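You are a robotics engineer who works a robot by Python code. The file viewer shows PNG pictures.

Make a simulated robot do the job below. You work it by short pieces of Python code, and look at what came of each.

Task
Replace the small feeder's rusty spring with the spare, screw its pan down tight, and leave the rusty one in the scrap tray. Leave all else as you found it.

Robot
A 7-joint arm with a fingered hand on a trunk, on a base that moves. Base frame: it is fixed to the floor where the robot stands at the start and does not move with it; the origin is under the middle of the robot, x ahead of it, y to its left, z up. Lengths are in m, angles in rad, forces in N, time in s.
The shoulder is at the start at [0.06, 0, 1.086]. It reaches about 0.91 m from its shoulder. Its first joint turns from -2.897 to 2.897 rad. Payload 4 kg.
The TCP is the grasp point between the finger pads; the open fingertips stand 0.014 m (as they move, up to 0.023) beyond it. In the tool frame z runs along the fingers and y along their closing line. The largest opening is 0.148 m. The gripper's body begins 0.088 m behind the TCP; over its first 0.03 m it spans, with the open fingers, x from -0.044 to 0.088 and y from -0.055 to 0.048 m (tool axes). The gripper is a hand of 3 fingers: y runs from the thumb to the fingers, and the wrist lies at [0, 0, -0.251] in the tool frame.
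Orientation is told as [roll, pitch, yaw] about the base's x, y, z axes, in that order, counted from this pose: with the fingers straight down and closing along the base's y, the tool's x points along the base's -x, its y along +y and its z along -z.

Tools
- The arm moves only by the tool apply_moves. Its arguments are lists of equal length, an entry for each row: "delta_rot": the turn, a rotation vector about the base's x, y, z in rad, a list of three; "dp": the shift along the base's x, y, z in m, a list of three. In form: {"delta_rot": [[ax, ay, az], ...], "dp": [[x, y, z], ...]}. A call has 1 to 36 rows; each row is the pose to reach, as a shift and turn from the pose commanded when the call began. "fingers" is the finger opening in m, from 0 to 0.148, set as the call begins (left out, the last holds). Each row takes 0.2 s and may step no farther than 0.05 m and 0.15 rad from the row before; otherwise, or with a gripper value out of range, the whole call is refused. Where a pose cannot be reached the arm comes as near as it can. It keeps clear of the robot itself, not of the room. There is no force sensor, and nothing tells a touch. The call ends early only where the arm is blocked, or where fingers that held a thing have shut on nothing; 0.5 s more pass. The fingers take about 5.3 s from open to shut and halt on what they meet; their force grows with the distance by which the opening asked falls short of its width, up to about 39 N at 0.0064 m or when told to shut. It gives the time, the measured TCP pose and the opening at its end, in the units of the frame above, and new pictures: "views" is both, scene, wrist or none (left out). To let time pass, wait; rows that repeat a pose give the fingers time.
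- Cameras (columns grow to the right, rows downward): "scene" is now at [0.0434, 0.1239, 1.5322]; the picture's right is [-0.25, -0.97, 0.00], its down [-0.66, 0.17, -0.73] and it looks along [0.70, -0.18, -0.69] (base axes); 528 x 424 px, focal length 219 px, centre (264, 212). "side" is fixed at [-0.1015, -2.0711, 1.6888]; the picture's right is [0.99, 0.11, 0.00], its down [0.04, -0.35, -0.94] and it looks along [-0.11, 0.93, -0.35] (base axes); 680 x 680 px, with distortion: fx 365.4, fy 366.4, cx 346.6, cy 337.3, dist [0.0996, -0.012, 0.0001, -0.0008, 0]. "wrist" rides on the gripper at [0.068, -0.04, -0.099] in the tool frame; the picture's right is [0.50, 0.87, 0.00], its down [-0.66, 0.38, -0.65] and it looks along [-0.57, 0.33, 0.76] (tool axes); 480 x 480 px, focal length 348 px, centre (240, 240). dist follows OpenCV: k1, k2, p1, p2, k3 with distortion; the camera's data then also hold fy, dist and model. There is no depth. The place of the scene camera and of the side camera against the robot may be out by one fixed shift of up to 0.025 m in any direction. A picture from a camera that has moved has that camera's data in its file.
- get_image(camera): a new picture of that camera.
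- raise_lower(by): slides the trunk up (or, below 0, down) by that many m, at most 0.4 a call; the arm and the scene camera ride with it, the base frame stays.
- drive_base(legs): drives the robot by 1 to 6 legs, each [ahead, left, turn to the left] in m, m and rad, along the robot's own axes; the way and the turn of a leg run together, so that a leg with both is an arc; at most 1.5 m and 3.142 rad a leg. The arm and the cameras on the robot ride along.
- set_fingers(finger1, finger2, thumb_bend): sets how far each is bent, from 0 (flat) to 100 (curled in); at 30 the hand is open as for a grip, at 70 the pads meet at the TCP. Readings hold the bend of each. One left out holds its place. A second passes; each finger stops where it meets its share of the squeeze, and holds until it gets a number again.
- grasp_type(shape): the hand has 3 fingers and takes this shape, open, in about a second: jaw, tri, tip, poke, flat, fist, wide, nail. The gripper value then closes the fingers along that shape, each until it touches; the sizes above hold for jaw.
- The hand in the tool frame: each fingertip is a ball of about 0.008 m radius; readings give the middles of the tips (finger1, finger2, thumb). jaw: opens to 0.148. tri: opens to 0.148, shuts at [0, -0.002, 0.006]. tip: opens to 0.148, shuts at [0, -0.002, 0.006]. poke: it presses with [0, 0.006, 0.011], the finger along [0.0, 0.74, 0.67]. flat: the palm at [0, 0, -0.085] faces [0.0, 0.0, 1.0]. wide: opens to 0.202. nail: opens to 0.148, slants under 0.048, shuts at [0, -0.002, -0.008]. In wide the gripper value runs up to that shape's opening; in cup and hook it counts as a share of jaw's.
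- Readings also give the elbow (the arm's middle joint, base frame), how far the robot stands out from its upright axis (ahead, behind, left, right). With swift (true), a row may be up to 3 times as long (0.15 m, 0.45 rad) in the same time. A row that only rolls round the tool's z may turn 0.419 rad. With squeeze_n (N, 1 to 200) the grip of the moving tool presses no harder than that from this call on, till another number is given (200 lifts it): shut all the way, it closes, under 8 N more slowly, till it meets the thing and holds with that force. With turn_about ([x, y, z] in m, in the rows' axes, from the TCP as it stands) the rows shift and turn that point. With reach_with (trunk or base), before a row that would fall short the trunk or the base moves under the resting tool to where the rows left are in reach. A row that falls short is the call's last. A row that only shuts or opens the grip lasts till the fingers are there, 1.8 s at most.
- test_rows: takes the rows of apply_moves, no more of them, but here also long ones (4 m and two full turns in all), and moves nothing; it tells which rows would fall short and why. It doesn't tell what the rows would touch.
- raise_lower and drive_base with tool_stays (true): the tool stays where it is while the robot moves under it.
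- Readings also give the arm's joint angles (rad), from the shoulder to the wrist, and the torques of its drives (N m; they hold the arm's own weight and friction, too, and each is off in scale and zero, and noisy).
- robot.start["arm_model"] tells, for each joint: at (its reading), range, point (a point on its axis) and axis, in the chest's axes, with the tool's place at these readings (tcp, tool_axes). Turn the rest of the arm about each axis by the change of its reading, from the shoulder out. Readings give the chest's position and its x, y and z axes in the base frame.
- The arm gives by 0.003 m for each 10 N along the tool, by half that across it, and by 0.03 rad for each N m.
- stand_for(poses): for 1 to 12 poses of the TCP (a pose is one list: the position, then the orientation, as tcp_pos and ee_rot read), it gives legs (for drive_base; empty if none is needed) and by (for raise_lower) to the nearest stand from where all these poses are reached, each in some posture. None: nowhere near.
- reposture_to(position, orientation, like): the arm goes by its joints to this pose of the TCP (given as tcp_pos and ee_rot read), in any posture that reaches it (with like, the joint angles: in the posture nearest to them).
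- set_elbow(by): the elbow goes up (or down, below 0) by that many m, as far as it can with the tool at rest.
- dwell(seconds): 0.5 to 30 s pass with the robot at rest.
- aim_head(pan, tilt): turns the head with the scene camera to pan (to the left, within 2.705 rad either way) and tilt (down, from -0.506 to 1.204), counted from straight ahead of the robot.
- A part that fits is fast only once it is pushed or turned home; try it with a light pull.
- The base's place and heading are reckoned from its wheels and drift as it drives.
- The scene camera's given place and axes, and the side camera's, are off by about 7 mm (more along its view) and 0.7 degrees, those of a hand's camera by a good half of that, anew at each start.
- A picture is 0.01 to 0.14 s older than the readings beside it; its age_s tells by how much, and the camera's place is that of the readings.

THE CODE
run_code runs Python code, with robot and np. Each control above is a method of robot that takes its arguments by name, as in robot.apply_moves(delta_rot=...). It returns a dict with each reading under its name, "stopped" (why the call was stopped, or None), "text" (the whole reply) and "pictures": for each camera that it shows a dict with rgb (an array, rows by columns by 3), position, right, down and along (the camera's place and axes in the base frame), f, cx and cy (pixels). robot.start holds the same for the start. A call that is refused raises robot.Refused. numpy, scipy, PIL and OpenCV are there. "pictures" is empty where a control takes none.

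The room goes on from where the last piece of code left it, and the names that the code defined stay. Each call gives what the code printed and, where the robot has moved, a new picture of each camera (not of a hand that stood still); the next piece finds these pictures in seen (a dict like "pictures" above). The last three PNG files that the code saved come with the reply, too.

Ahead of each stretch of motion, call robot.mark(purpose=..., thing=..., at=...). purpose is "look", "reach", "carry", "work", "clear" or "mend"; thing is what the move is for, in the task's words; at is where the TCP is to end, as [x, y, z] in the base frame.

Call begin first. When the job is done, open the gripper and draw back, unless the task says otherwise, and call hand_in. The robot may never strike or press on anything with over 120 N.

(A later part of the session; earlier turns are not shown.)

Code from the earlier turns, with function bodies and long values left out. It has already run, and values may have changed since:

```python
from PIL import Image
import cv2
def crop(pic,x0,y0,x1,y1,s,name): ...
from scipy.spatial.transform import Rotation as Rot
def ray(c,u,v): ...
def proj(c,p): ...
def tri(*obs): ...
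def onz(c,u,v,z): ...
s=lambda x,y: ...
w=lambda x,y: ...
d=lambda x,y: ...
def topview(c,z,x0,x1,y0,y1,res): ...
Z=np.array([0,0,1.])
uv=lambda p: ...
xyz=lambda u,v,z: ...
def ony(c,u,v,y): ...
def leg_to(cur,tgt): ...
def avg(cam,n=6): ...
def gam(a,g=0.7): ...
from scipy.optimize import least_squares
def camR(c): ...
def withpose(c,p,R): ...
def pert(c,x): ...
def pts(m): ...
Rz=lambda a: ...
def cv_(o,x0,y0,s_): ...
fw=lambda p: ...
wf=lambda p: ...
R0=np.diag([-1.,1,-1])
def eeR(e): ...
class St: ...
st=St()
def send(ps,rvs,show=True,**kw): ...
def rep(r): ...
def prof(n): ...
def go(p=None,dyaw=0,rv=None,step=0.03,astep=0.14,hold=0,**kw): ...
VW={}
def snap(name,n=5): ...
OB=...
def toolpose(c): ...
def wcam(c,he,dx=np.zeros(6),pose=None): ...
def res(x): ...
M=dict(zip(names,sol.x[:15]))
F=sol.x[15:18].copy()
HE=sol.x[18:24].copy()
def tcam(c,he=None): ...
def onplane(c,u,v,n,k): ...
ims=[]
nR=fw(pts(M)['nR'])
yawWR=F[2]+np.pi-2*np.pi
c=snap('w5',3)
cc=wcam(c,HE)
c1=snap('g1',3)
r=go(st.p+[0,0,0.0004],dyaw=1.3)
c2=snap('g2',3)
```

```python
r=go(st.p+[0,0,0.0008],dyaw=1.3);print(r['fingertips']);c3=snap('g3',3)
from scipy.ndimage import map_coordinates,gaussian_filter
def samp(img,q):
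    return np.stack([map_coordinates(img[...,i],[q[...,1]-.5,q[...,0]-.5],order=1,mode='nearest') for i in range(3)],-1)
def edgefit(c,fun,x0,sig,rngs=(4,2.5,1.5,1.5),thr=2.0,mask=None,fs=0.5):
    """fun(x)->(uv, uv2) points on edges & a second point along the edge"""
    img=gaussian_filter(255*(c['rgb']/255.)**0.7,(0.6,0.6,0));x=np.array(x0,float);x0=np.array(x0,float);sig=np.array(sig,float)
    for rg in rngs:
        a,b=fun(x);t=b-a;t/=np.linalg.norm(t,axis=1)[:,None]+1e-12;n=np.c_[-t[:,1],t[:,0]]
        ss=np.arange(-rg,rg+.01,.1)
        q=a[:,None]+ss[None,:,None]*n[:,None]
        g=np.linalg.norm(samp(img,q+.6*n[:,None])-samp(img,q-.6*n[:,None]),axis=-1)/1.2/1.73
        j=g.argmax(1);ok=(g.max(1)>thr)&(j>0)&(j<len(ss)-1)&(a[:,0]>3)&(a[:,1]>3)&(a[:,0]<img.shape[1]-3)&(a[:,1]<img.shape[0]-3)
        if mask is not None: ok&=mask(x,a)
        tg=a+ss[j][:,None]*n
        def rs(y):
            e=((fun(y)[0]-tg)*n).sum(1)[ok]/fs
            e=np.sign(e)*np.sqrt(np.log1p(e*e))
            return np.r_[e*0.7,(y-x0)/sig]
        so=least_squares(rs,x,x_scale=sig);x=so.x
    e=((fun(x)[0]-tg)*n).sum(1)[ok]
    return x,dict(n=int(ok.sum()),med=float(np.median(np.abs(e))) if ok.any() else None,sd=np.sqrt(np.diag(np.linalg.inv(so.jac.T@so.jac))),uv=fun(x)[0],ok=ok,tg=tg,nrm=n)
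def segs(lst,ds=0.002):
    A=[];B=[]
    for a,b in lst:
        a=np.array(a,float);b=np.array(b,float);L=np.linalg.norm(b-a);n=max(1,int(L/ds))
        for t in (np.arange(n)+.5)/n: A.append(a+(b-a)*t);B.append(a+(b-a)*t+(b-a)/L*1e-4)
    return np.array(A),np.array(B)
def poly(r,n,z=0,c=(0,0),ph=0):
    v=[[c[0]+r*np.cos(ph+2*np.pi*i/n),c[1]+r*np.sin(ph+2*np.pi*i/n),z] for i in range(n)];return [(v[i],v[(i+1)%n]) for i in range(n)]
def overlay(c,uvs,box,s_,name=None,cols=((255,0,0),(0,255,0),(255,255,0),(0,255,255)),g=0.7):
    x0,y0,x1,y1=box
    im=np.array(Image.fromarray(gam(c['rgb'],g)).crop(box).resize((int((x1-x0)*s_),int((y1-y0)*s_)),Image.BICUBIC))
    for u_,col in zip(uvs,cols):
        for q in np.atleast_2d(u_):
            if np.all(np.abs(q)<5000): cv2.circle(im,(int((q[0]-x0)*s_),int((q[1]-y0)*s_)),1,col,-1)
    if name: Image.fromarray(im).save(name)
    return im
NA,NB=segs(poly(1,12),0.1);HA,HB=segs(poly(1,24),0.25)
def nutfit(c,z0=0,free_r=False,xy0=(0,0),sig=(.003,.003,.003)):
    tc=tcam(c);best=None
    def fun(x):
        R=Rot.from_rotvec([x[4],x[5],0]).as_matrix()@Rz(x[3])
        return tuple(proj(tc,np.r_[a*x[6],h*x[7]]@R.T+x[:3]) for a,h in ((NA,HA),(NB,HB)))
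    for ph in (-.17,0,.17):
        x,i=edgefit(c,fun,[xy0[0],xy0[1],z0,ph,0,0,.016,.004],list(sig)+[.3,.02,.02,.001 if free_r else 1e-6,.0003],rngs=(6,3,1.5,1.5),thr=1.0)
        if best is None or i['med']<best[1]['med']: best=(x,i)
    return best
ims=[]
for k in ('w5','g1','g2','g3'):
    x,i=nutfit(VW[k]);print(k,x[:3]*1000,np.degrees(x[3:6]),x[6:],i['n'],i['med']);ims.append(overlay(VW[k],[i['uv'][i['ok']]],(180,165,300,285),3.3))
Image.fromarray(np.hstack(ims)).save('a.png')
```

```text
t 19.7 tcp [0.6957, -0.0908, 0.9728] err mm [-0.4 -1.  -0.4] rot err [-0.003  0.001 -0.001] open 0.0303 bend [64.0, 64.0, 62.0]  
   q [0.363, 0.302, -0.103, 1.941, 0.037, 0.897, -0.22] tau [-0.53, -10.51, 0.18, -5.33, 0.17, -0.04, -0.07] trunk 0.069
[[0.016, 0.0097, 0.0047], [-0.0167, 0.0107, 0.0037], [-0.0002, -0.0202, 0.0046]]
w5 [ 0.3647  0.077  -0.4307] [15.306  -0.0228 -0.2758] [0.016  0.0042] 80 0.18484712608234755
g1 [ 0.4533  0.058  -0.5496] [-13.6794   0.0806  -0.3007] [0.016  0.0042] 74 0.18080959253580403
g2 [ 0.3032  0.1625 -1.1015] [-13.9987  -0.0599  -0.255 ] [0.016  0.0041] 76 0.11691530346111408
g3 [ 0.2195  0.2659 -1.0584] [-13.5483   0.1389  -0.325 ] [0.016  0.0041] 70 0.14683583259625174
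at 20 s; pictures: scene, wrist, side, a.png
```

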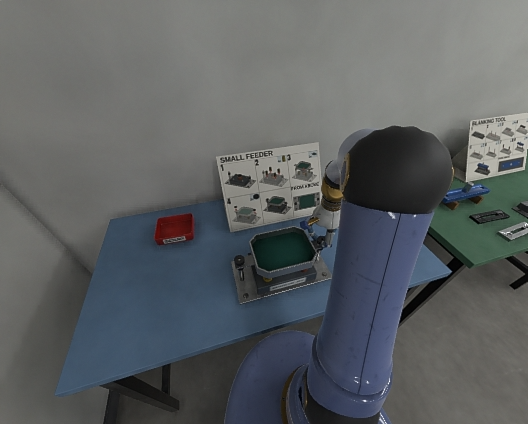

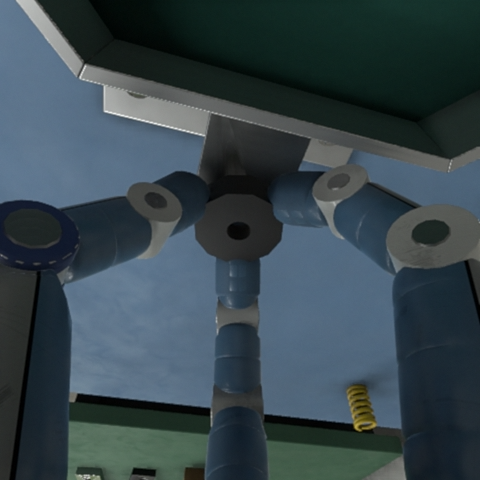

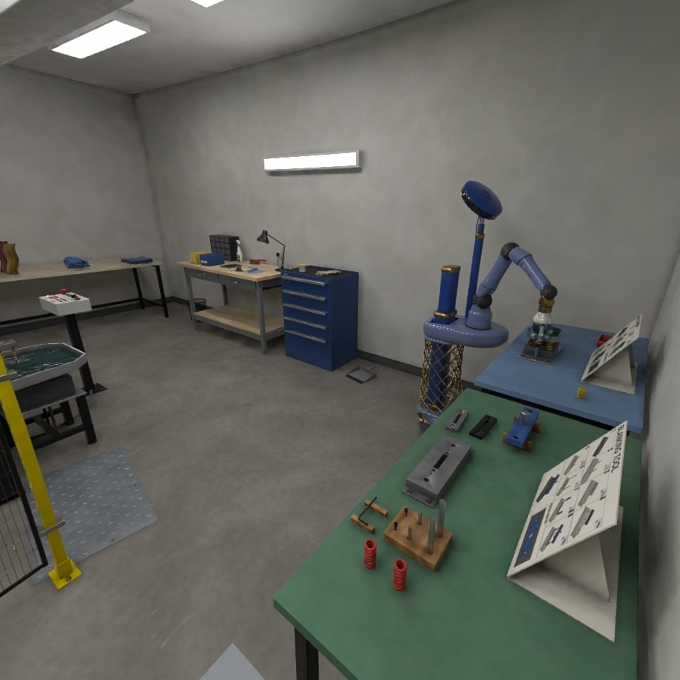

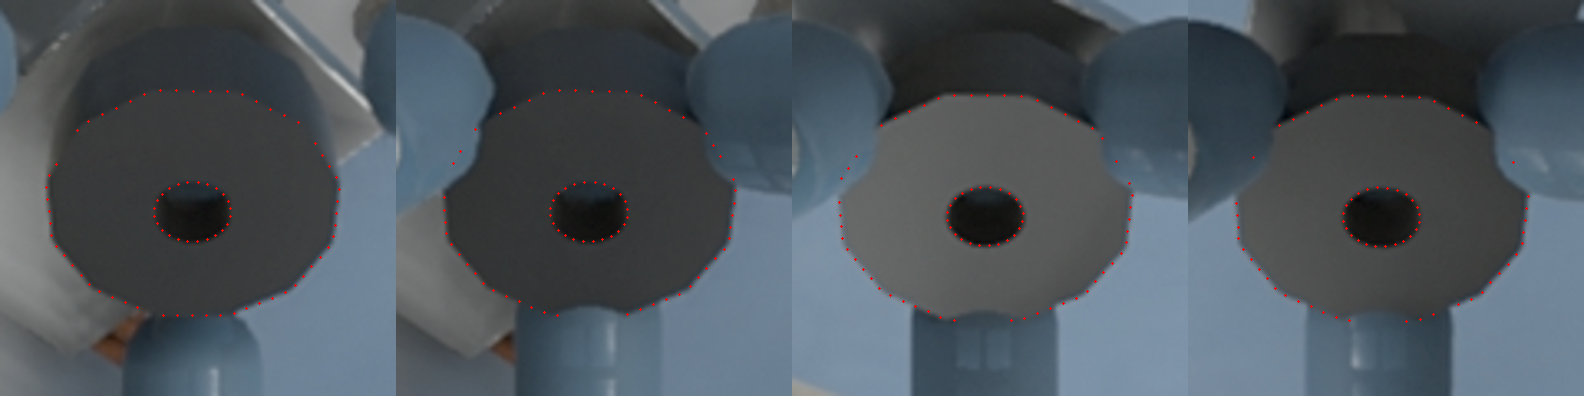

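```python
def rewind(dyaw,lift=0.010,p=None,op=0.040):
    go(fingers=op,show=False)
    sg=np.sign(dyaw);a=abs(dyaw);p0=st.p.copy();p=p0 if p is None else np.array(p,float)
    n=int(np.ceil((a-0.56)/0.40))
    an=[.14,.28]+list(.28+(a-.56)*np.arange(1,n+1)/n)+[a-.14,a]
    top=p0+[0,0,lift]
    ps=[(p0+top)/2]+[top]*(n+1)+[(top+p)/2,p]
    return send(ps,[[0,0,sg*x] for x in an],show=False)
def twist(dyaw,dz,astep=0.28,**kw):
    try: return go(st.p+[0,0,dz],dyaw=dyaw,astep=astep,**kw)
    except robot.Refused as e:
        print('refused',e);return go(st.p+[0,0,dz],dyaw=dyaw,**kw)
IMS=[]
def nutlook(name,z0=0,n=2):
    c=snap(name,n);x,i=nutfit(c,z0);c['nut']=x
    w_=st.p+st.R@R0@x[:3]
    print(name,'tool mm',np.round(x[:3]*1000,2),'ang',np.round(np.degrees(x[3:6]),1),'world',w_,i['n'],round(i['med'],2))
    IMS.append(overlay(c,[i['uv'][i['ok']]],(160,130,320,290),2.5));return x,w_
def flush(name='a.png',cols=4):
    while len(IMS)%cols and len(IMS)>cols: IMS.append(IMS[0]*0)
    Image.fromarray(np.vstack([np.hstack(IMS[i:i+cols]) for i in range(0,len(IMS),cols)])).save(name);IMS.clear()
for j in (2,3):
    rewind(yawWR-1.35-st.yaw); x,w_=nutlook(f'o{j}')
    r=go(fingers=0.02,show=False); assert 0.026<r['opening']<0.035
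    nutlook(f'c{j}')
    twist(2.75,0.004*2.75/6.283); nutlook(f't{j}')
flush(cols=3)
```

```text
o2 tool mm [-0.71 -0.03 -1.07] ang [14.3  0.  -0.3] world [ 0.6963 -0.0891  0.9743] 81 0.13
c2 tool mm [-0.89  0.33 -1.05] ang [15.   0.3 -0.1] world [ 0.6961 -0.0889  0.9742] 80 0.12
t 28.1 tcp [0.6959, -0.0904, 0.9732] err mm [-0.2 -0.6 -1.8] rot err [-0.004 -0.     0.01 ] open 0.0278 bend [64.0, 64.0, 62.0]  
   q [0.382, 0.297, -0.08, 1.944, 0.028, 0.895, -0.323] tau [1.36, -13.34, -1.47, -6.47, -0.68, 0.31, -0.05] trunk 0.069
t2 tool mm [-0.2   0.39 -1.2 ] ang [-14.9   0.1   0.2] world [ 0.6963 -0.0902  0.9761] 77 0.12
o3 tool mm [-1.09  0.47  0.73] ang [-22.8   0.2  -0.1] world [ 0.696  -0.0886  0.9742] 79 0.18
c3 tool mm [-0.87  0.72  0.42] ang [ 7.6 -0.1 -0. ] world [ 0.6957 -0.0888  0.9745] 76 0.13
t 35.6 tcp [0.6954, -0.0891, 0.9761] err mm [-0.7  0.7 -0.6] rot err [0.002 0.004 0.007] open 0.0267 bend [64.0, 63.0, 63.0]  
   q [0.386, 0.298, -0.073, 1.934, 0.024, 0.913, -0.314] tau [1.38, -14.3, -1.05, -8.11, -0.7, -0.22, -0.02] trunk 0.069
t3 tool mm [-0.78  0.44  0.61] ang [-20.4  -0.4  -0.3] world [ 0.6959 -0.0907  0.9761] 74 0.18
at 36 s; pictures: scene, wrist, side, a.png
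```

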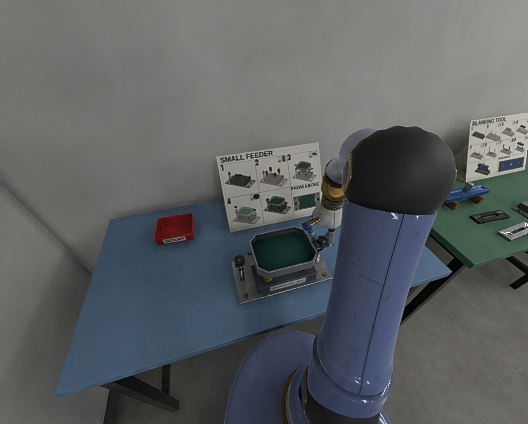

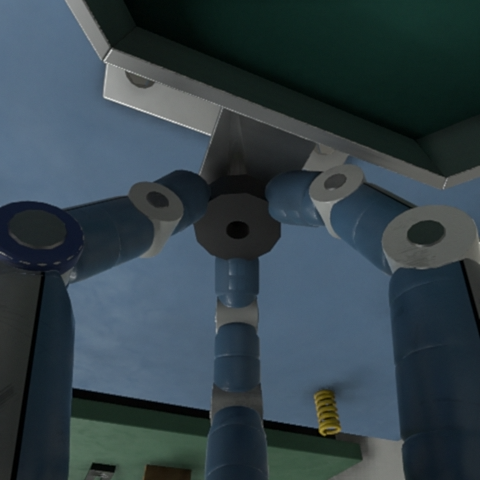

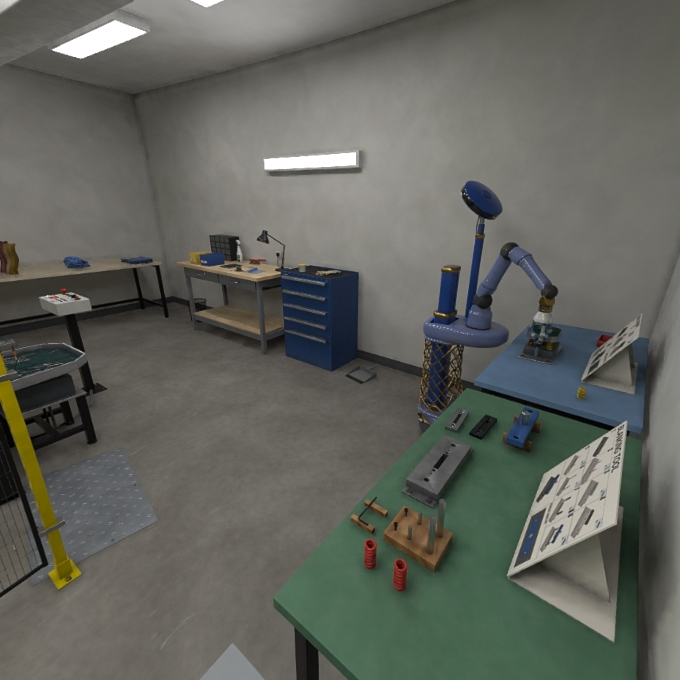

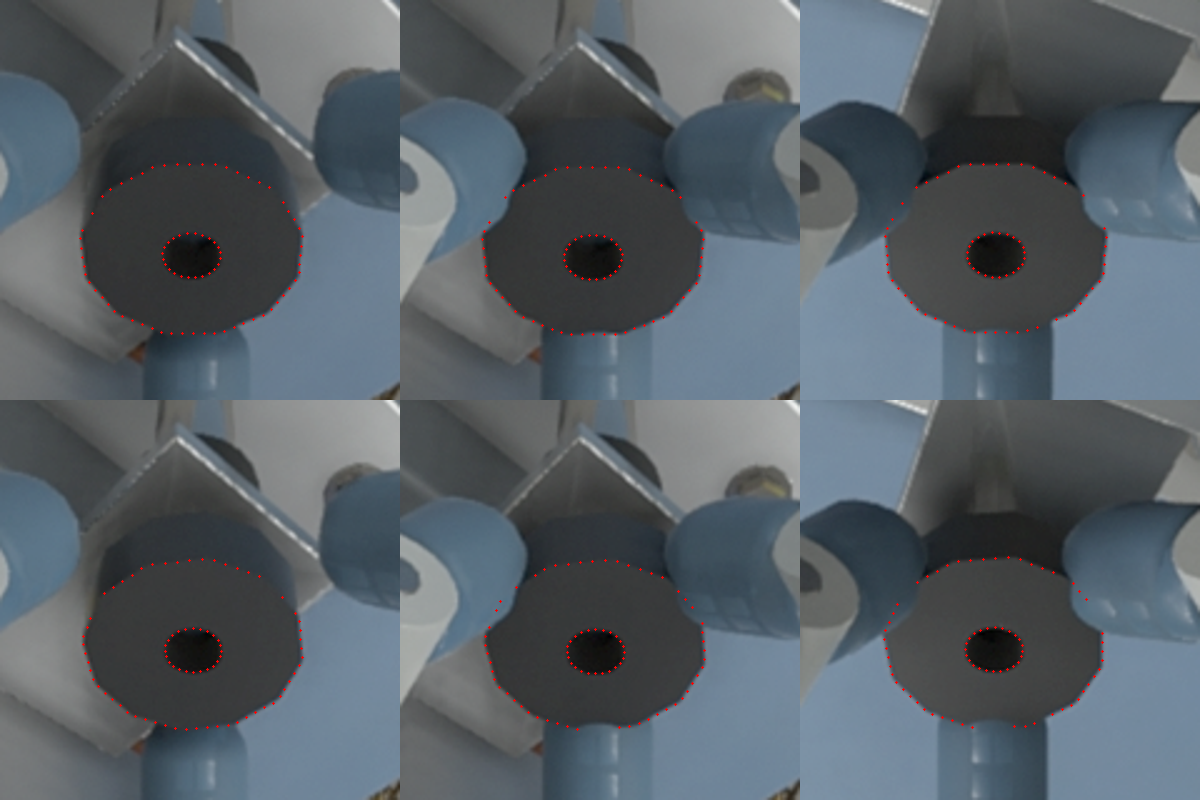

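```python
def prism(v,z0,z1):
    v=np.array(v,float);cen=v.mean(0);N=[];K=[]
    for i in range(len(v)):
        e=v[(i+1)%len(v)]-v[i];n=np.array([e[1],-e[0]]);n/=np.linalg.norm(n)
        if n@(cen-v[i])>0:n=-n
        N.append([n[0],n[1],0]);K.append(n@v[i])
    return np.array(N+[[0,0,1],[0,0,-1]]),np.array(K+[z1,-z0])
rect=lambda a,b:[(-a,-b),(a,-b),(a,b),(-a,b)]
octo=lambda a,b,c:[(-a+c,-b),(a-c,-b),(a,-b+c),(a,b-c),(a-c,b),(-a+c,b),(-a,b-c),(-a,-b+c)]
circ=lambda r,c=(0,0),n=12:[(c[0]+r*np.cos(2*np.pi*i/n),c[1]+r*np.sin(2*np.pi*i/n)) for i in range(n)]
loop=lambda v,z:[(list(v[i])+[z],list(v[(i+1)%len(v)])+[z]) for i in range(len(v))]
def hidden(o,Pw,solids,eps=0.0006):
    h=np.zeros(len(Pw),bool);D=Pw-o
    for N,K in solids:
        den=D@N.T;num=(K-eps)-N@o
        with np.errstate(all='ignore'): t=num/den
        t0=np.where(den<0,t,0).max(1).clip(0);t1=np.where(den>0,t,1).min(1).clip(None,1)
        h|=t0<t1
    return h
def fingermask(c):
    tc=tcam(c);m=np.zeros((480,480),np.uint8)
    for i,t_ in enumerate(c['r']['fingertips']):
        t_=np.array(t_);r_=np.hypot(t_[0],t_[1]);e=np.array([t_[0],t_[1],0])/r_
        sl=np.radians((40 if i<2 else 22)-(r_-.03)*(800 if i<2 else 500))
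        j1=t_+.026*(e*np.sin(sl)-Z*np.cos(sl));j2=e*(.056+(r_-.03)*.4)+Z*-.045;j3=e*.04+Z*-.09
        for a,b,rr in ((t_,j1,.0115),(j1,j2,.0135),(j2,j3,.014)):
            for f in np.linspace(0,1,10):
                p=a+(b-a)*f;dep=(p-tc['position'])@tc['along']
                if dep<.025: continue
                q=proj(tc,p);cv2.circle(m,(int(q[0]),int(q[1])),int(348*rr/dep),1,-1)
    return m>0
M.update(wt=0.004,fz=0.9505,ba=.07,bb=.1,bz=.896)
def pan_edges(m): 
    w_=m['wt']
    return loop(octo(m['ra'],m['rb'],m['c']),m['rz'])+loop(octo(m['ra']-w_,m['rb']-w_,m['c']-w_*.586),m['rz'])+[e for sb in (-1,1) for e in [([-m['ea'],sb*m['rb'],m['ez']],[-m['ea'],sb*m['eb'],m['ez']]),([m['ea'],sb*m['rb'],m['ez']],[m['ea'],sb*m['eb'],m['ez']]),([-m['ea'],sb*m['eb'],m['ez']],[m['ea'],sb*m['eb'],m['ez']])]]
def pan_solids(m): return [prism(octo(m['ra'],m['rb'],m['c']),m['fz']-.002,m['rz']),prism(rect(m['ea'],m['eb']),m['fz'],m['ez'])]
def base_solids(m): return [prism(rect(m['ba'],m['bb']),m['pz'],m['bz'])]+[prism(circ(.009,(0,sb*m['nb'])),m['pz'],.95) for sb in (-1,1)]+[prism(circ(.013,(0,sb*m['nb'])),.93,.95) for sb in (-1,1)]
def nut_solids(m): return [prism(circ(.018,(0,sb*m['nb'])),m['ez']+.001,m['nz']+.004) for sb in (-1,1)]
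def FW(Pf,f=None):
    f=F if f is None else f
    return Pf@Rz(f[2]).T+[f[0],f[1],0]
def post_edges(o,m,r=None,z0=.862,z1=.92):
    r=m.get('pr',.007) if r is None else r;out=[]
    for sb in (-1,1):
        cen=np.array([0,sb*m['nb']]);v=o[:2]-cen;L=np.linalg.norm(v);a0=np.arctan2(v[1],v[0])
        if L<.03: continue
        for sg in (-1,1):
            a=a0+sg*np.arccos(r/L);p=cen+r*np.array([np.cos(a),np.sin(a)]);out.append(([p[0],p[1],z0],[p[0],p[1],z1]))
    return out
def vis(c,cc,A_,solids):
    o=wf(cc['position']);Pw=FW(A_);q=proj(cc,Pw)
    ok=((Pw-cc['position'])@cc['along']>.03)&(q>3).all(1)&(q<476).all(1)&~hidden(o,A_,solids)
    fm=fingermask(c);qi=np.clip(q,0,479).astype(int);return ok&~fm[qi[:,1],qi[:,0]]
def locate(c,pan=True,nuts=True,extra=[],sig=(.0015,.005),rngs=(5,3,1.5,1.5),usepan=None,more=[]):
    usepan=pan if usepan is None else usepan
    pose=toolpose(c);cc=wcam(c,HE,pose=pose)
    A_,B_=segs(loop(rect(M['pa'],M['pb']),M['pz'])+post_edges(wf(cc['position']),M)+(pan_edges(M) if usepan else [])+more,.002)
    ok=vis(c,cc,A_,base_solids(M)+(pan_solids(M) if pan else [])+(nut_solids(M) if nuts else [])+extra);A_,B_=FW(A_[ok]),FW(B_[ok])
    def fun(x):
        cc=wcam(c,HE,x,pose);return proj(cc,A_),proj(cc,B_)
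    x,i=edgefit(c,fun,np.zeros(6),[sig[0]]*3+[sig[1]]*3,rngs=rngs)
    c['tp']=pose[0]+x[:3];c['tR']=Rot.from_rotvec(x[3:]).as_matrix()@pose[1];c['li']=i;c['dx']=x
    return c['tp'],c['tR'],i
for k in ('w1','w2','w3','w4','w5','g1','g2','g3','o2','c2','t2','o3','c3','t3'):
    c=VW[k];p,R,i=locate(c);s_=''
    if k not in OB:
        x,_=nutfit(c);s_=np.round((p+R@R0@x[:3]-nR)*1000,2)
    print(k,np.round((p-c['cp'])*1000,2),np.round(Rot.from_matrix(R@c['cR'].T).as_rotvec(),4),i['n'],round(i['med'],2),np.round(i['sd'][:3]*1000,2),'nut',s_)
    if k in('w1','w3','w4','w5','g2','t3'): IMS.append(overlay(c,[i['uv'][i['ok']]],(0,0,480,340),1.3))
flush(cols=3)
```

```text
w1 [-0.96  1.16 -0.59] [-0.004  -0.0063  0.0012] 893 0.36 [0.16 0.2  0.16] nut 
w2 [ 0.16  0.47 -1.45] [-0.0041 -0.0011 -0.0017] 256 0.27 [0.28 0.25 0.39] nut 
w3 [0.94 0.69 0.85] [ 0.0041 -0.0025  0.0013] 238 0.3 [0.17 0.21 0.4 ] nut 
w4 [-0.35 -0.28 -0.74] [ 0.0027  0.0037 -0.0014] 409 0.27 [0.12 0.11 0.1 ] nut 
w5 [0.57 0.33 0.44] [0.0032 0.0083 0.0008] 309 0.18 [0.12 0.09 0.07] nut [ 0.4  -0.    0.35]
g1 [0.76 0.22 0.5 ] [ 0.0029  0.0087 -0.0022] 296 0.15 [0.11 0.09 0.07] nut [ 0.59 -0.2   0.53]
g2 [ 0.25  0.59 -0.92] [-0.0058  0.0009  0.0025] 119 0.19 [0.24 0.19 0.66] nut [0.43 0.3  0.06]
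g3 [-0.27  0.55 -1.12] [-0.006  -0.0001 -0.0002] 177 0.21 [0.07 0.07 0.16] nut [0.08 0.51 0.62]
o2 [ 0.09 -0.68 -0.74] [0.0064 0.0074 0.0052] 314 0.18 [0.13 0.09 0.07] nut [ 0.34 -0.02  1.01]
c2 [ 0.11 -0.71 -0.88] [0.0057 0.0057 0.0086] 291 0.18 [0.15 0.11 0.08] nut [0.08 0.23 0.85]
t2 [-0.16  1.   -2.36] [-0.0078 -0.0015  0.0102] 170 0.21 [0.07 0.07 0.16] nut [0.01 0.6  1.28]
o3 [ 0.41 -1.23 -0.13] [ 0.0077  0.0069 -0.0015] 312 0.15 [0.12 0.09 0.07] nut [ 0.31 -0.05  1.59]
c3 [ 0.96 -1.13 -0.6 ] [0.0091 0.0088 0.0032] 297 0.18 [0.11 0.09 0.08] nut [ 0.53 -0.07  1.43]
t3 [ 0.05  1.41 -1.82] [-0.0019  0.0031  0.0062] 177 0.22 [0.07 0.08 0.17] nut [-0.12  0.53  1.75]
at 36 s; pictures: a.png
```

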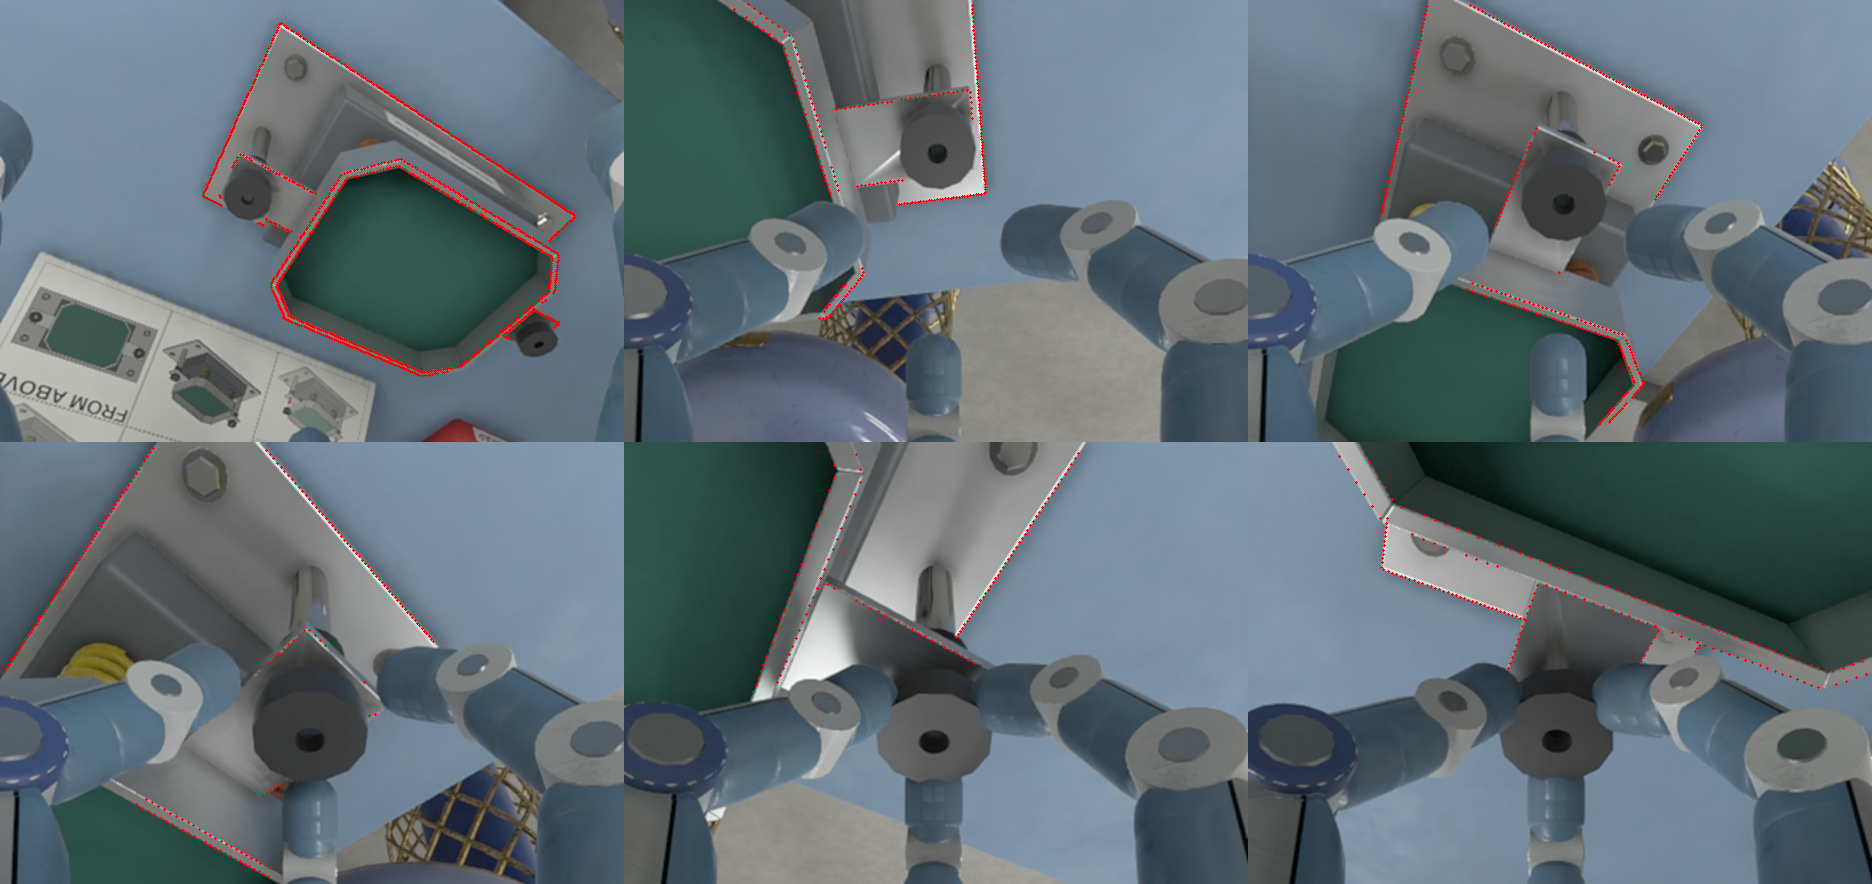

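```python
import time
M['pr']=0.008
mn=['pa','pb','pz','ra','rb','c','rz','ea','eb','ez','wt','nb','pr']
def alledges(m,o): return loop(rect(m['pa'],m['pb']),m['pz'])+post_edges(o,m)+pan_edges(m)
def bundle(keys,iters=3):
    global HE,F
    x=np.r_[[M[k] for k in mn],F,HE,np.concatenate([VW[k]['dx'] for k in keys])];nm=len(mn)
    poses={k:toolpose(VW[k]) for k in keys}
    for it in range(iters):
        m=dict(M,**dict(zip(mn,x)));f=x[nm:nm+3];he=x[nm+3:nm+9];data=[]
        for j,k in enumerate(keys):
            c=VW[k];cc=wcam(c,he,x[nm+9+6*j:nm+15+6*j],poses[k]);o=wf(cc['position']);E=np.array(alledges(m,o))
            idx=[];ts=[]
            for e,(a,b) in enumerate(E):
                n=max(1,int(np.linalg.norm(b-a)/.003));idx+=[e]*n;ts+=list((np.arange(n)+.5)/n)
            idx=np.array(idx);ts=np.array(ts)[:,None];A_=E[idx,0]*(1-ts)+E[idx,1]*ts
            ok=vis(c,cc,A_,[base_solids(m)[q] for q in (0,3,4)]+pan_solids(m)+nut_solids(m));idx,ts,A_=idx[ok],ts[ok],A_[ok]
            a=proj(cc,FW(A_,f));b=proj(cc,FW(A_+1e-3*(E[idx,1]-E[idx,0]),f));t=b-a;t/=np.linalg.norm(t,axis=1)[:,None];n=np.c_[-t[:,1],t[:,0]]
            img=gaussian_filter(255*(c['rgb']/255.)**0.7,(0.6,0.6,0));rg=(3,2,1.5)[it];ss=np.arange(-rg,rg+.01,.1);q=a[:,None]+ss[None,:,None]*n[:,None]
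            g=np.linalg.norm(samp(img,q+.6*n[:,None])-samp(img,q-.6*n[:,None]),axis=-1)/2.08;jj=g.argmax(1);ok=(g.max(1)>2.5)&(jj>0)&(jj<len(ss)-1)
            data.append((o,idx[ok],ts[ok],(a+ss[jj][:,None]*n)[ok],n[ok]))
        def rs(y):
            m=dict(M,**dict(zip(mn,y)));f=y[nm:nm+3];he=y[nm+3:nm+9];out=[]
            for j,k in enumerate(keys):
                o,idx,ts,tg,n=data[j];dx=y[nm+9+6*j:nm+15+6*j];cc=wcam(VW[k],he,dx,poses[k]);E=np.array(alledges(m,o))
                e=((proj(cc,FW(E[idx,0]*(1-ts)+E[idx,1]*ts,f))-tg)*n).sum(1)/.5
                out+=[0.6*np.sign(e)*np.sqrt(np.log1p(e*e)),dx/np.r_[[.0006]*3,[.0025]*3]]
            out.append((he-[0,0,.0028,0,0,0])/[.003,.003,.0001,.006,.006,.006])
            return np.concatenate(out)
        so=least_squares(rs,x,x_scale=.001,max_nfev=8);x=so.x
    sd=np.sqrt(np.diag(np.linalg.inv(so.jac.T@so.jac)))
    print({k:float(round(v,4)) for k,v in zip(mn,x)});print('F',x[nm:nm+3],sd[nm:nm+3]);print('HE',x[nm+3:nm+9],sd[nm+3:nm+9]);print(x[nm+9:].reshape(-1,6))
    return x
t0=time.time();keys=['w1','w2','w3','w4','w5','g2','g3','o2','o3']
xb=bundle(keys);print(time.time()-t0)
tc=tcam(VW['g3']);n1=np.array([0.5,-0.866,0]);e1=np.array([.866,.5,0])
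for off in (.0085,.0095,.0105):
    print('thumb',[onplane(tc,*q,[1,0,0],off)[1:] for q in ((154,200),(127,188))],'f1',[(round(float(h@e1),4),round(float(h[2]),4)) for h in [onplane(tc,*q,n1,off) for q in ((339,181),(362,165),(431,231))]])
crop(gam(VW['g3']['rgb']),100,130,480,300,4,'a.png')
```

```text
{'pa': 0.08, 'pb': 0.1603, 'pz': 0.8574, 'ra': 0.0745, 'rb': 0.0945, 'c': 0.0252, 'rz': 0.9822, 'ea': 0.0177, 'eb': 0.1521, 'ez': 0.9559, 'wt': 0.0043, 'nb': 0.1367, 'pr': 0.0079}
F [ 0.7666  0.0269 -0.5412] [0.0007 0.0006 0.0052]
HE [ 0.0011 -0.0003  0.0028 -0.0028 -0.0064  0.0004] [0.0004 0.0005 0.0001 0.001  0.001  0.0051]
[[-0.0002  0.0001 -0.     -0.0007 -0.0023  0.001 ]
 [ 0.0002 -0.0002  0.0002 -0.0001 -0.0014 -0.001 ]
 [-0.      0.0005  0.0001  0.001  -0.0006  0.0012]
 [-0.0003 -0.0003 -0.0006 -0.0006  0.0005 -0.0015]
 [ 0.0001  0.0003  0.0007 -0.0011  0.0007 -0.0002]
 [-0.0002 -0.0001  0.0005  0.0006 -0.0004  0.0004]
 [ 0.0002  0.0001  0.0001 -0.0011  0.0007  0.0001]
 [-0.0001 -0.     -0.0003 -0.0009  0.0001  0.0013]
 [ 0.0004 -0.0002 -0.0006  0.     -0.0005 -0.0013]]
2.4123077392578125
thumb [array([-0.0317, -0.0156]), array([-0.0395, -0.0156])] f1 [(0.0382, -0.0106), (0.0455, -0.008), (0.0512, -0.0407)]
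thumb [array([-0.0318, -0.017 ]), array([-0.0395, -0.0169])] f1 [(0.0382, -0.0121), (0.0454, -0.0095), (0.051, -0.0417)]
thumb [array([-0.032 , -0.0183]), array([-0.0395, -0.0183])] f1 [(0.0382, -0.0135), (0.0453, -0.011), (0.0509, -0.0426)]
at 36 s; pictures: a.png
```

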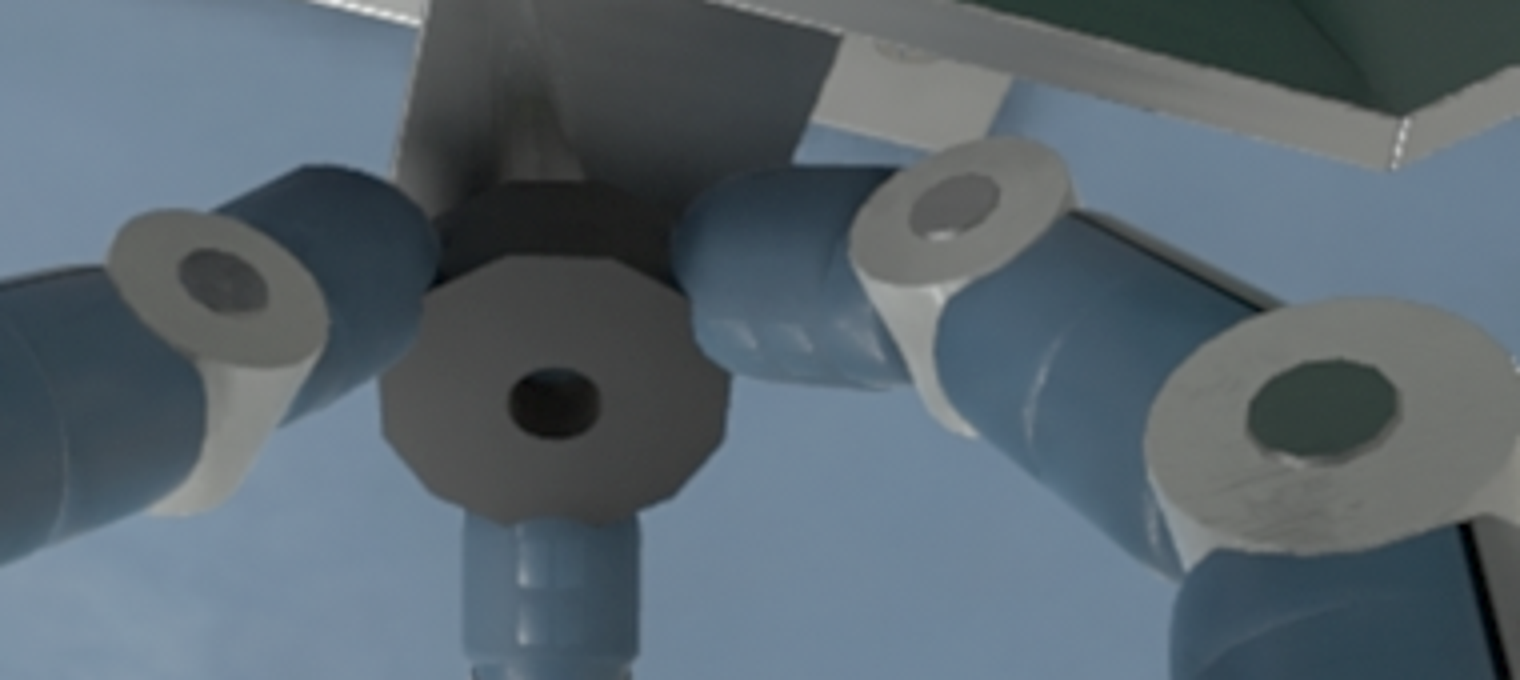

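```python
nm=len(mn);M.update(dict(zip(mn,xb)));F=xb[nm:nm+3].copy();HE=xb[nm+3:nm+9].copy()
def base_solids(m): return [prism(rect(m['ba'],m['bb']),m['pz'],m['bz'])]+[prism(circ(.0075,(0,sb*m['nb'])),m['pz'],.95) for sb in (-1,1)]+[prism(circ(.013,(0,sb*m['nb'])),.93,.95) for sb in (-1,1)]
def nutworld(c,z0=0):
    p,R,i=locate(c);x,j=nutfit(c,z0);c['nut']=x;c['nw']=p+R@R0@x[:3];c['nj']=j
    c['nang']=np.degrees(np.arctan2(*(R@R0@[np.cos(x[3]),np.sin(x[3]),0])[[1,0]]))%30
    return c['nw']
for k in ('w5','g1','g2','g3','o2','c2','t2','o3','c3','t3'):
    c=VW[k];w_=nutworld(c);print(k,np.round(w_*1000,2),np.round(wf(w_)*1000,2),np.round(c['nut'][:3]*1000,2),np.round((c['tp']-c['cp'])*1000,2),round(c['nang'],1))
nR=np.mean([VW[k]['nw'] for k in ('w5','g1','g2','g3','o2','c2','t2','o3','c3','t3')],0);nR[2]=VW['w5']['nw'][2];M['nz']=nR[2]
PITCH=0.00125;turned=8.1
def look(name,z0=0):
    c=snap(name,2);w_=nutworld(c,z0);r=c['r']
    print(name,'nut rise %.2f'%((w_[2]-M['nz'])*1000),'xy',np.round(wf(w_)[:2]*1000,1),'ang %.1f'%c['nang'],'tool',np.round(c['nut'][:3]*1000,2),np.round(np.degrees(c['nut'][3:6]),1),'arm err',np.round((c['tp']-c['cp'])*1000,1),'op',r['opening'],'tau',r['joint torques'])
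    IMS.append(overlay(c,[c['nj']['uv'][c['nj']['ok']]],(160,130,320,290),2.5));return w_
for j in range(4,8):
    zt=M['nz']+turned/6.283*PITCH
    rewind(yawWR-1.45-st.yaw,p=[nR[0],nR[1],zt-0.0008]); w_=look(f'o{j}')
    if abs(w_[2]-zt)>0.0005: print('differs');break
    r=go(fingers=0.02,squeeze_n=20,show=False); assert 0.026<r['opening']<0.035
    twist(2.9,PITCH*2.9/6.283+0.0008,show=False);turned+=2.9; w_=look(f't{j}');print('   expected %.2f'%(turned/6.283*1.25))
    if w_[2]-M['nz']>turned/6.283*PITCH+0.0005: print('free');break
flush()
```

```text
w5 [696.23 -90.1  973.45] [  -0.04 -136.51  973.45] [ 0.6  -0.34 -0.7 ] [-0.03  0.38  0.75] 28.9
g1 [696.24 -89.98 973.27] [  -0.1  -136.41  973.27] [ 0.5  -0.26 -0.58] [0.03 0.39 0.68] 27.7
g2 [696.86 -90.48 975.63] [   0.7  -136.52  975.63] [ 0.57 -0.29 -1.42] [ 0.13 -0.62  1.82] 13.0
g3 [696.31 -89.64 974.76] [  -0.21 -136.08  974.76] [ 0.52 -0.21 -1.42] [-0.01 -0.34  0.14] 27.1
o2 [696.18 -90.08 974.03] [  -0.09 -136.52  974.03] [-0.48 -0.45 -1.32] [-0.48 -0.59 -0.49] 27.6
c2 [696.18 -90.06 973.96] [  -0.1  -136.5   973.96] [-0.61 -0.14 -1.37] [-0.22 -0.79 -0.62] 27.2
t2 [696.17 -89.88 974.65] [  -0.2  -136.36  974.65] [ 0.05 -0.06 -1.5 ] [ 0.09 -0.15 -1.8 ] 4.6
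o3 [696.22 -90.13 974.59] [  -0.03 -136.55  974.59] [-0.87  0.04  0.52] [-0.11 -1.17  0.15] 5.3
c3 [696.28 -90.03 974.46] [  -0.03 -136.43  974.46] [-0.62  0.25  0.12] [ 0.23 -0.89 -0.37] 4.2
t3 [696.06 -89.97 975.21] [  -0.26 -136.49  975.21] [-0.56  0.01  0.35] [ 0.32  0.28 -1.15] 9.9
o4 nut rise 1.72 xy [   0.1 -136.5] ang 9.3 tool [-0.53  0.05 -1.16] [-3.3 -0.1 -0.2] arm err [-0.1 -0.6 -0.2] op 0.0399 tau [-0.41, -10.97, -0.7, -4.9, 0.1, 0.04, 0.0]
t4 nut rise 2.30 xy [  -0.2 -136.4] ang 28.7 tool [ 0.15 -0.01 -1.42] [-6.4 -0.1 -0.7] arm err [-0.2 -0.1 -1.3] op 0.0289 tau [0.18, -13.29, 0.21, -7.34, -0.03, -0.14, 0.0]
   expected 2.19
o5 nut rise 2.39 xy [   0.1 -136.6] ang 0.4 tool [ 0.36 -0.03 -0.33] [ 5.4 -0.3 -0.2] arm err [0.1 0.1 0.7] op 0.0388 tau [-0.53, -10.4, -0.28, -5.01, 0.25, 0.13, 0.04]
t5 nut rise 2.94 xy [  -0.1 -136.4] ang 12.9 tool [ 0.61 -0.06 -0.79] [ 9.4 -0.2 -0.5] arm err [-0.3 -0.4 -0.6] op 0.0268 tau [-1.69, -14.98, 1.04, -7.46, 0.37, -0.05, 0.0]
   expected 2.77
o6 nut rise 2.86 xy [   0.1 -136.5] ang 12.8 tool [ 0.   -0.29 -0.67] [-6.9 -0.5  0. ] arm err [-0.2 -0.   0.2] op 0.0403 tau [-0.55, -11.11, -0.7, -5.08, 0.12, 0.16, -0.04]
t6 nut rise 3.66 xy [  -0.2 -136.3] ang 1.4 tool [ 0.52 -0.22 -1.07] [-9.2 -0.4 -0.3] arm err [-0.2 -0.3 -0.8] op 0.0273 tau [-0.22, -13.36, 0.37, -7.7, 0.05, -0.27, -0.04]
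   expected 3.34
o7 nut rise 3.76 xy [   0.2 -136.8] ang 1.4 tool [0.2  0.22 0.01] [ 4.4 -0.4  0.1] arm err [ 0.3 -0.3  1.2] op 0.0404 tau [-0.33, -11.11, -0.67, -4.89, 0.02, -0.03, 0.0]
t7 nut rise 4.20 xy [  -0.1 -136.4] ang 14.4 tool [ 0.28 -0.21 -0.36] [ 8.  -0.4 -0.4] arm err [-0.1 -0.3 -0.1] op 0.0303 tau [0.2, -12.41, -0.39, -6.17, -0.23, -0.22, -0.04]
   expected 3.92
at 68 s; pictures: scene, wrist, side, a.png
```

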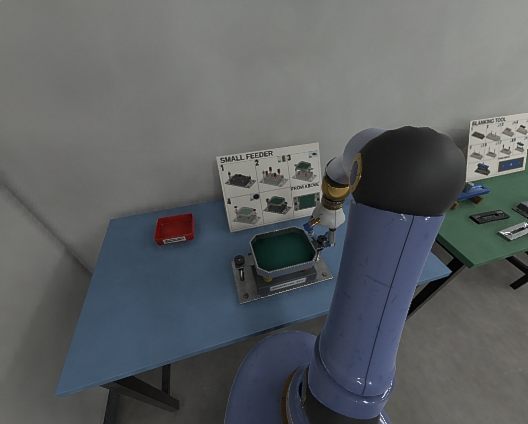

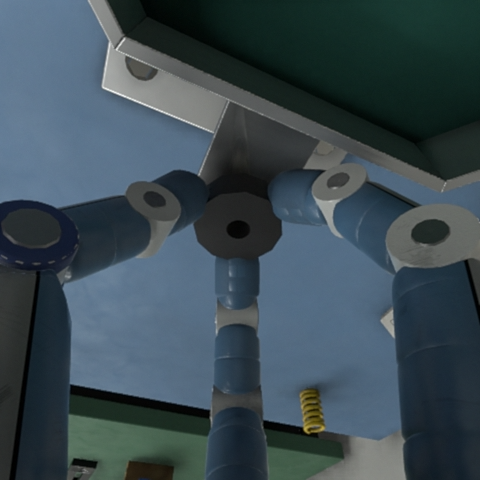

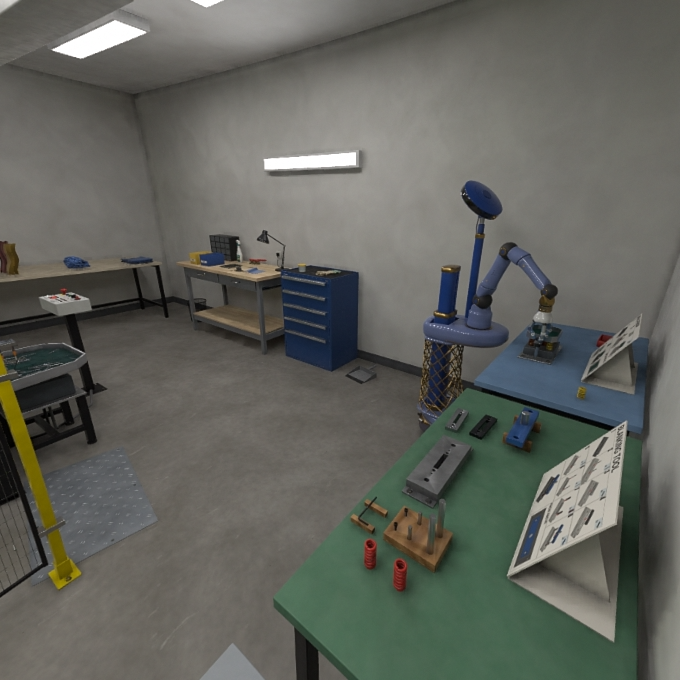

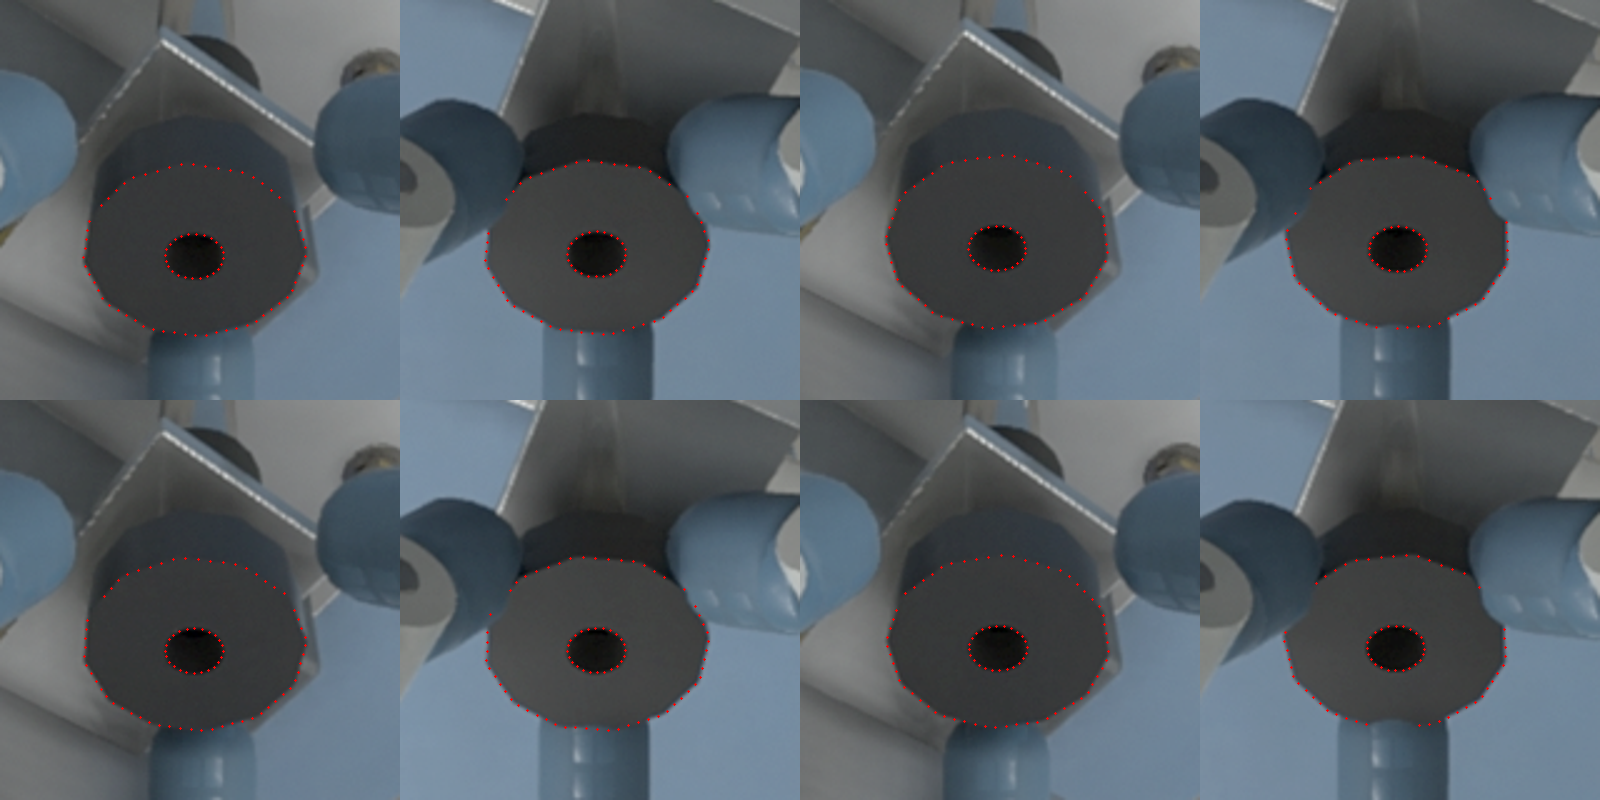

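```python
def unscrew(side,yawW,cen,tag,js,half=1.45,zoff=-0.0008,sq=20):
    global turned,zlast
    for j in js:
        rewind(yawW-half-st.yaw,p=[cen[0],cen[1],zlast+zoff],lift=max(0.004,0.984-zlast)); w0=look(f'{tag}o{j}')
        if abs(w0[2]-zlast)>0.0005: print('differs');return 'differs'
        r=go(fingers=0.02,squeeze_n=sq,show=False); assert 0.026<r['opening']<0.035
        twist(2*half,PITCH*2*half/6.283+0.0009,show=False);turned+=2*half; w_=look(f'{tag}t{j}');print('   turned %.2f'%(turned/6.283),'stroke rise %.2f'%((w_[2]-zlast)*1000))
        dz=w_[2]-zlast;zlast=w_[2]
        if dz>PITCH*2*half/6.283+0.0004: print('free');return 'free'
zlast=VW['t7']['nw'][2]
unscrew('R',yawWR,nR,'',range(8,11));flush()
```

```text
o8 nut rise 4.45 xy [   0.2 -136.8] ang 14.1 tool [-0.14  0.66 -0.88] [22.  -0.6 -0.2] arm err [ 0.6 -0.9  0.2] op 0.0413 tau [-0.02, -10.21, -0.48, -5.13, 0.1, 0.12, -0.02]
t8 nut rise 5.01 xy [  -0.3 -136.1] ang 1.7 tool [ 0.24 -0.21 -1.06] [-9.2  0.  -0.2] arm err [-0.   0.1 -0.9] op 0.0311 tau [-0.16, -13.24, 0.22, -7.51, 0.01, -0.19, -0.05]
   turned 3.60 stroke rise 0.81
o9 nut rise 5.26 xy [   0.4 -136.9] ang 2.3 tool [ 0.28 -0.37 -1.15] [ 3.7 -0.5  0.2] arm err [-0.1 -0.3 -0.1] op 0.0391 tau [-0.37, -10.24, -0.59, -5.45, 0.01, -0.06, -0.05]
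t9 nut rise 8.11 xy [   0.3 -136.8] ang 14.9 tool [-0.12  0.27 -1.66] [ 7.2  0.1 -0.1] arm err [-0.1 -0.2  0.8] op 0.0283 tau [0.14, -11.6, 0.36, -5.07, -0.04, 0.01, 0.01]
   turned 4.06 stroke rise 3.11
free
at 83 s; pictures: scene, wrist, side, a.png
```

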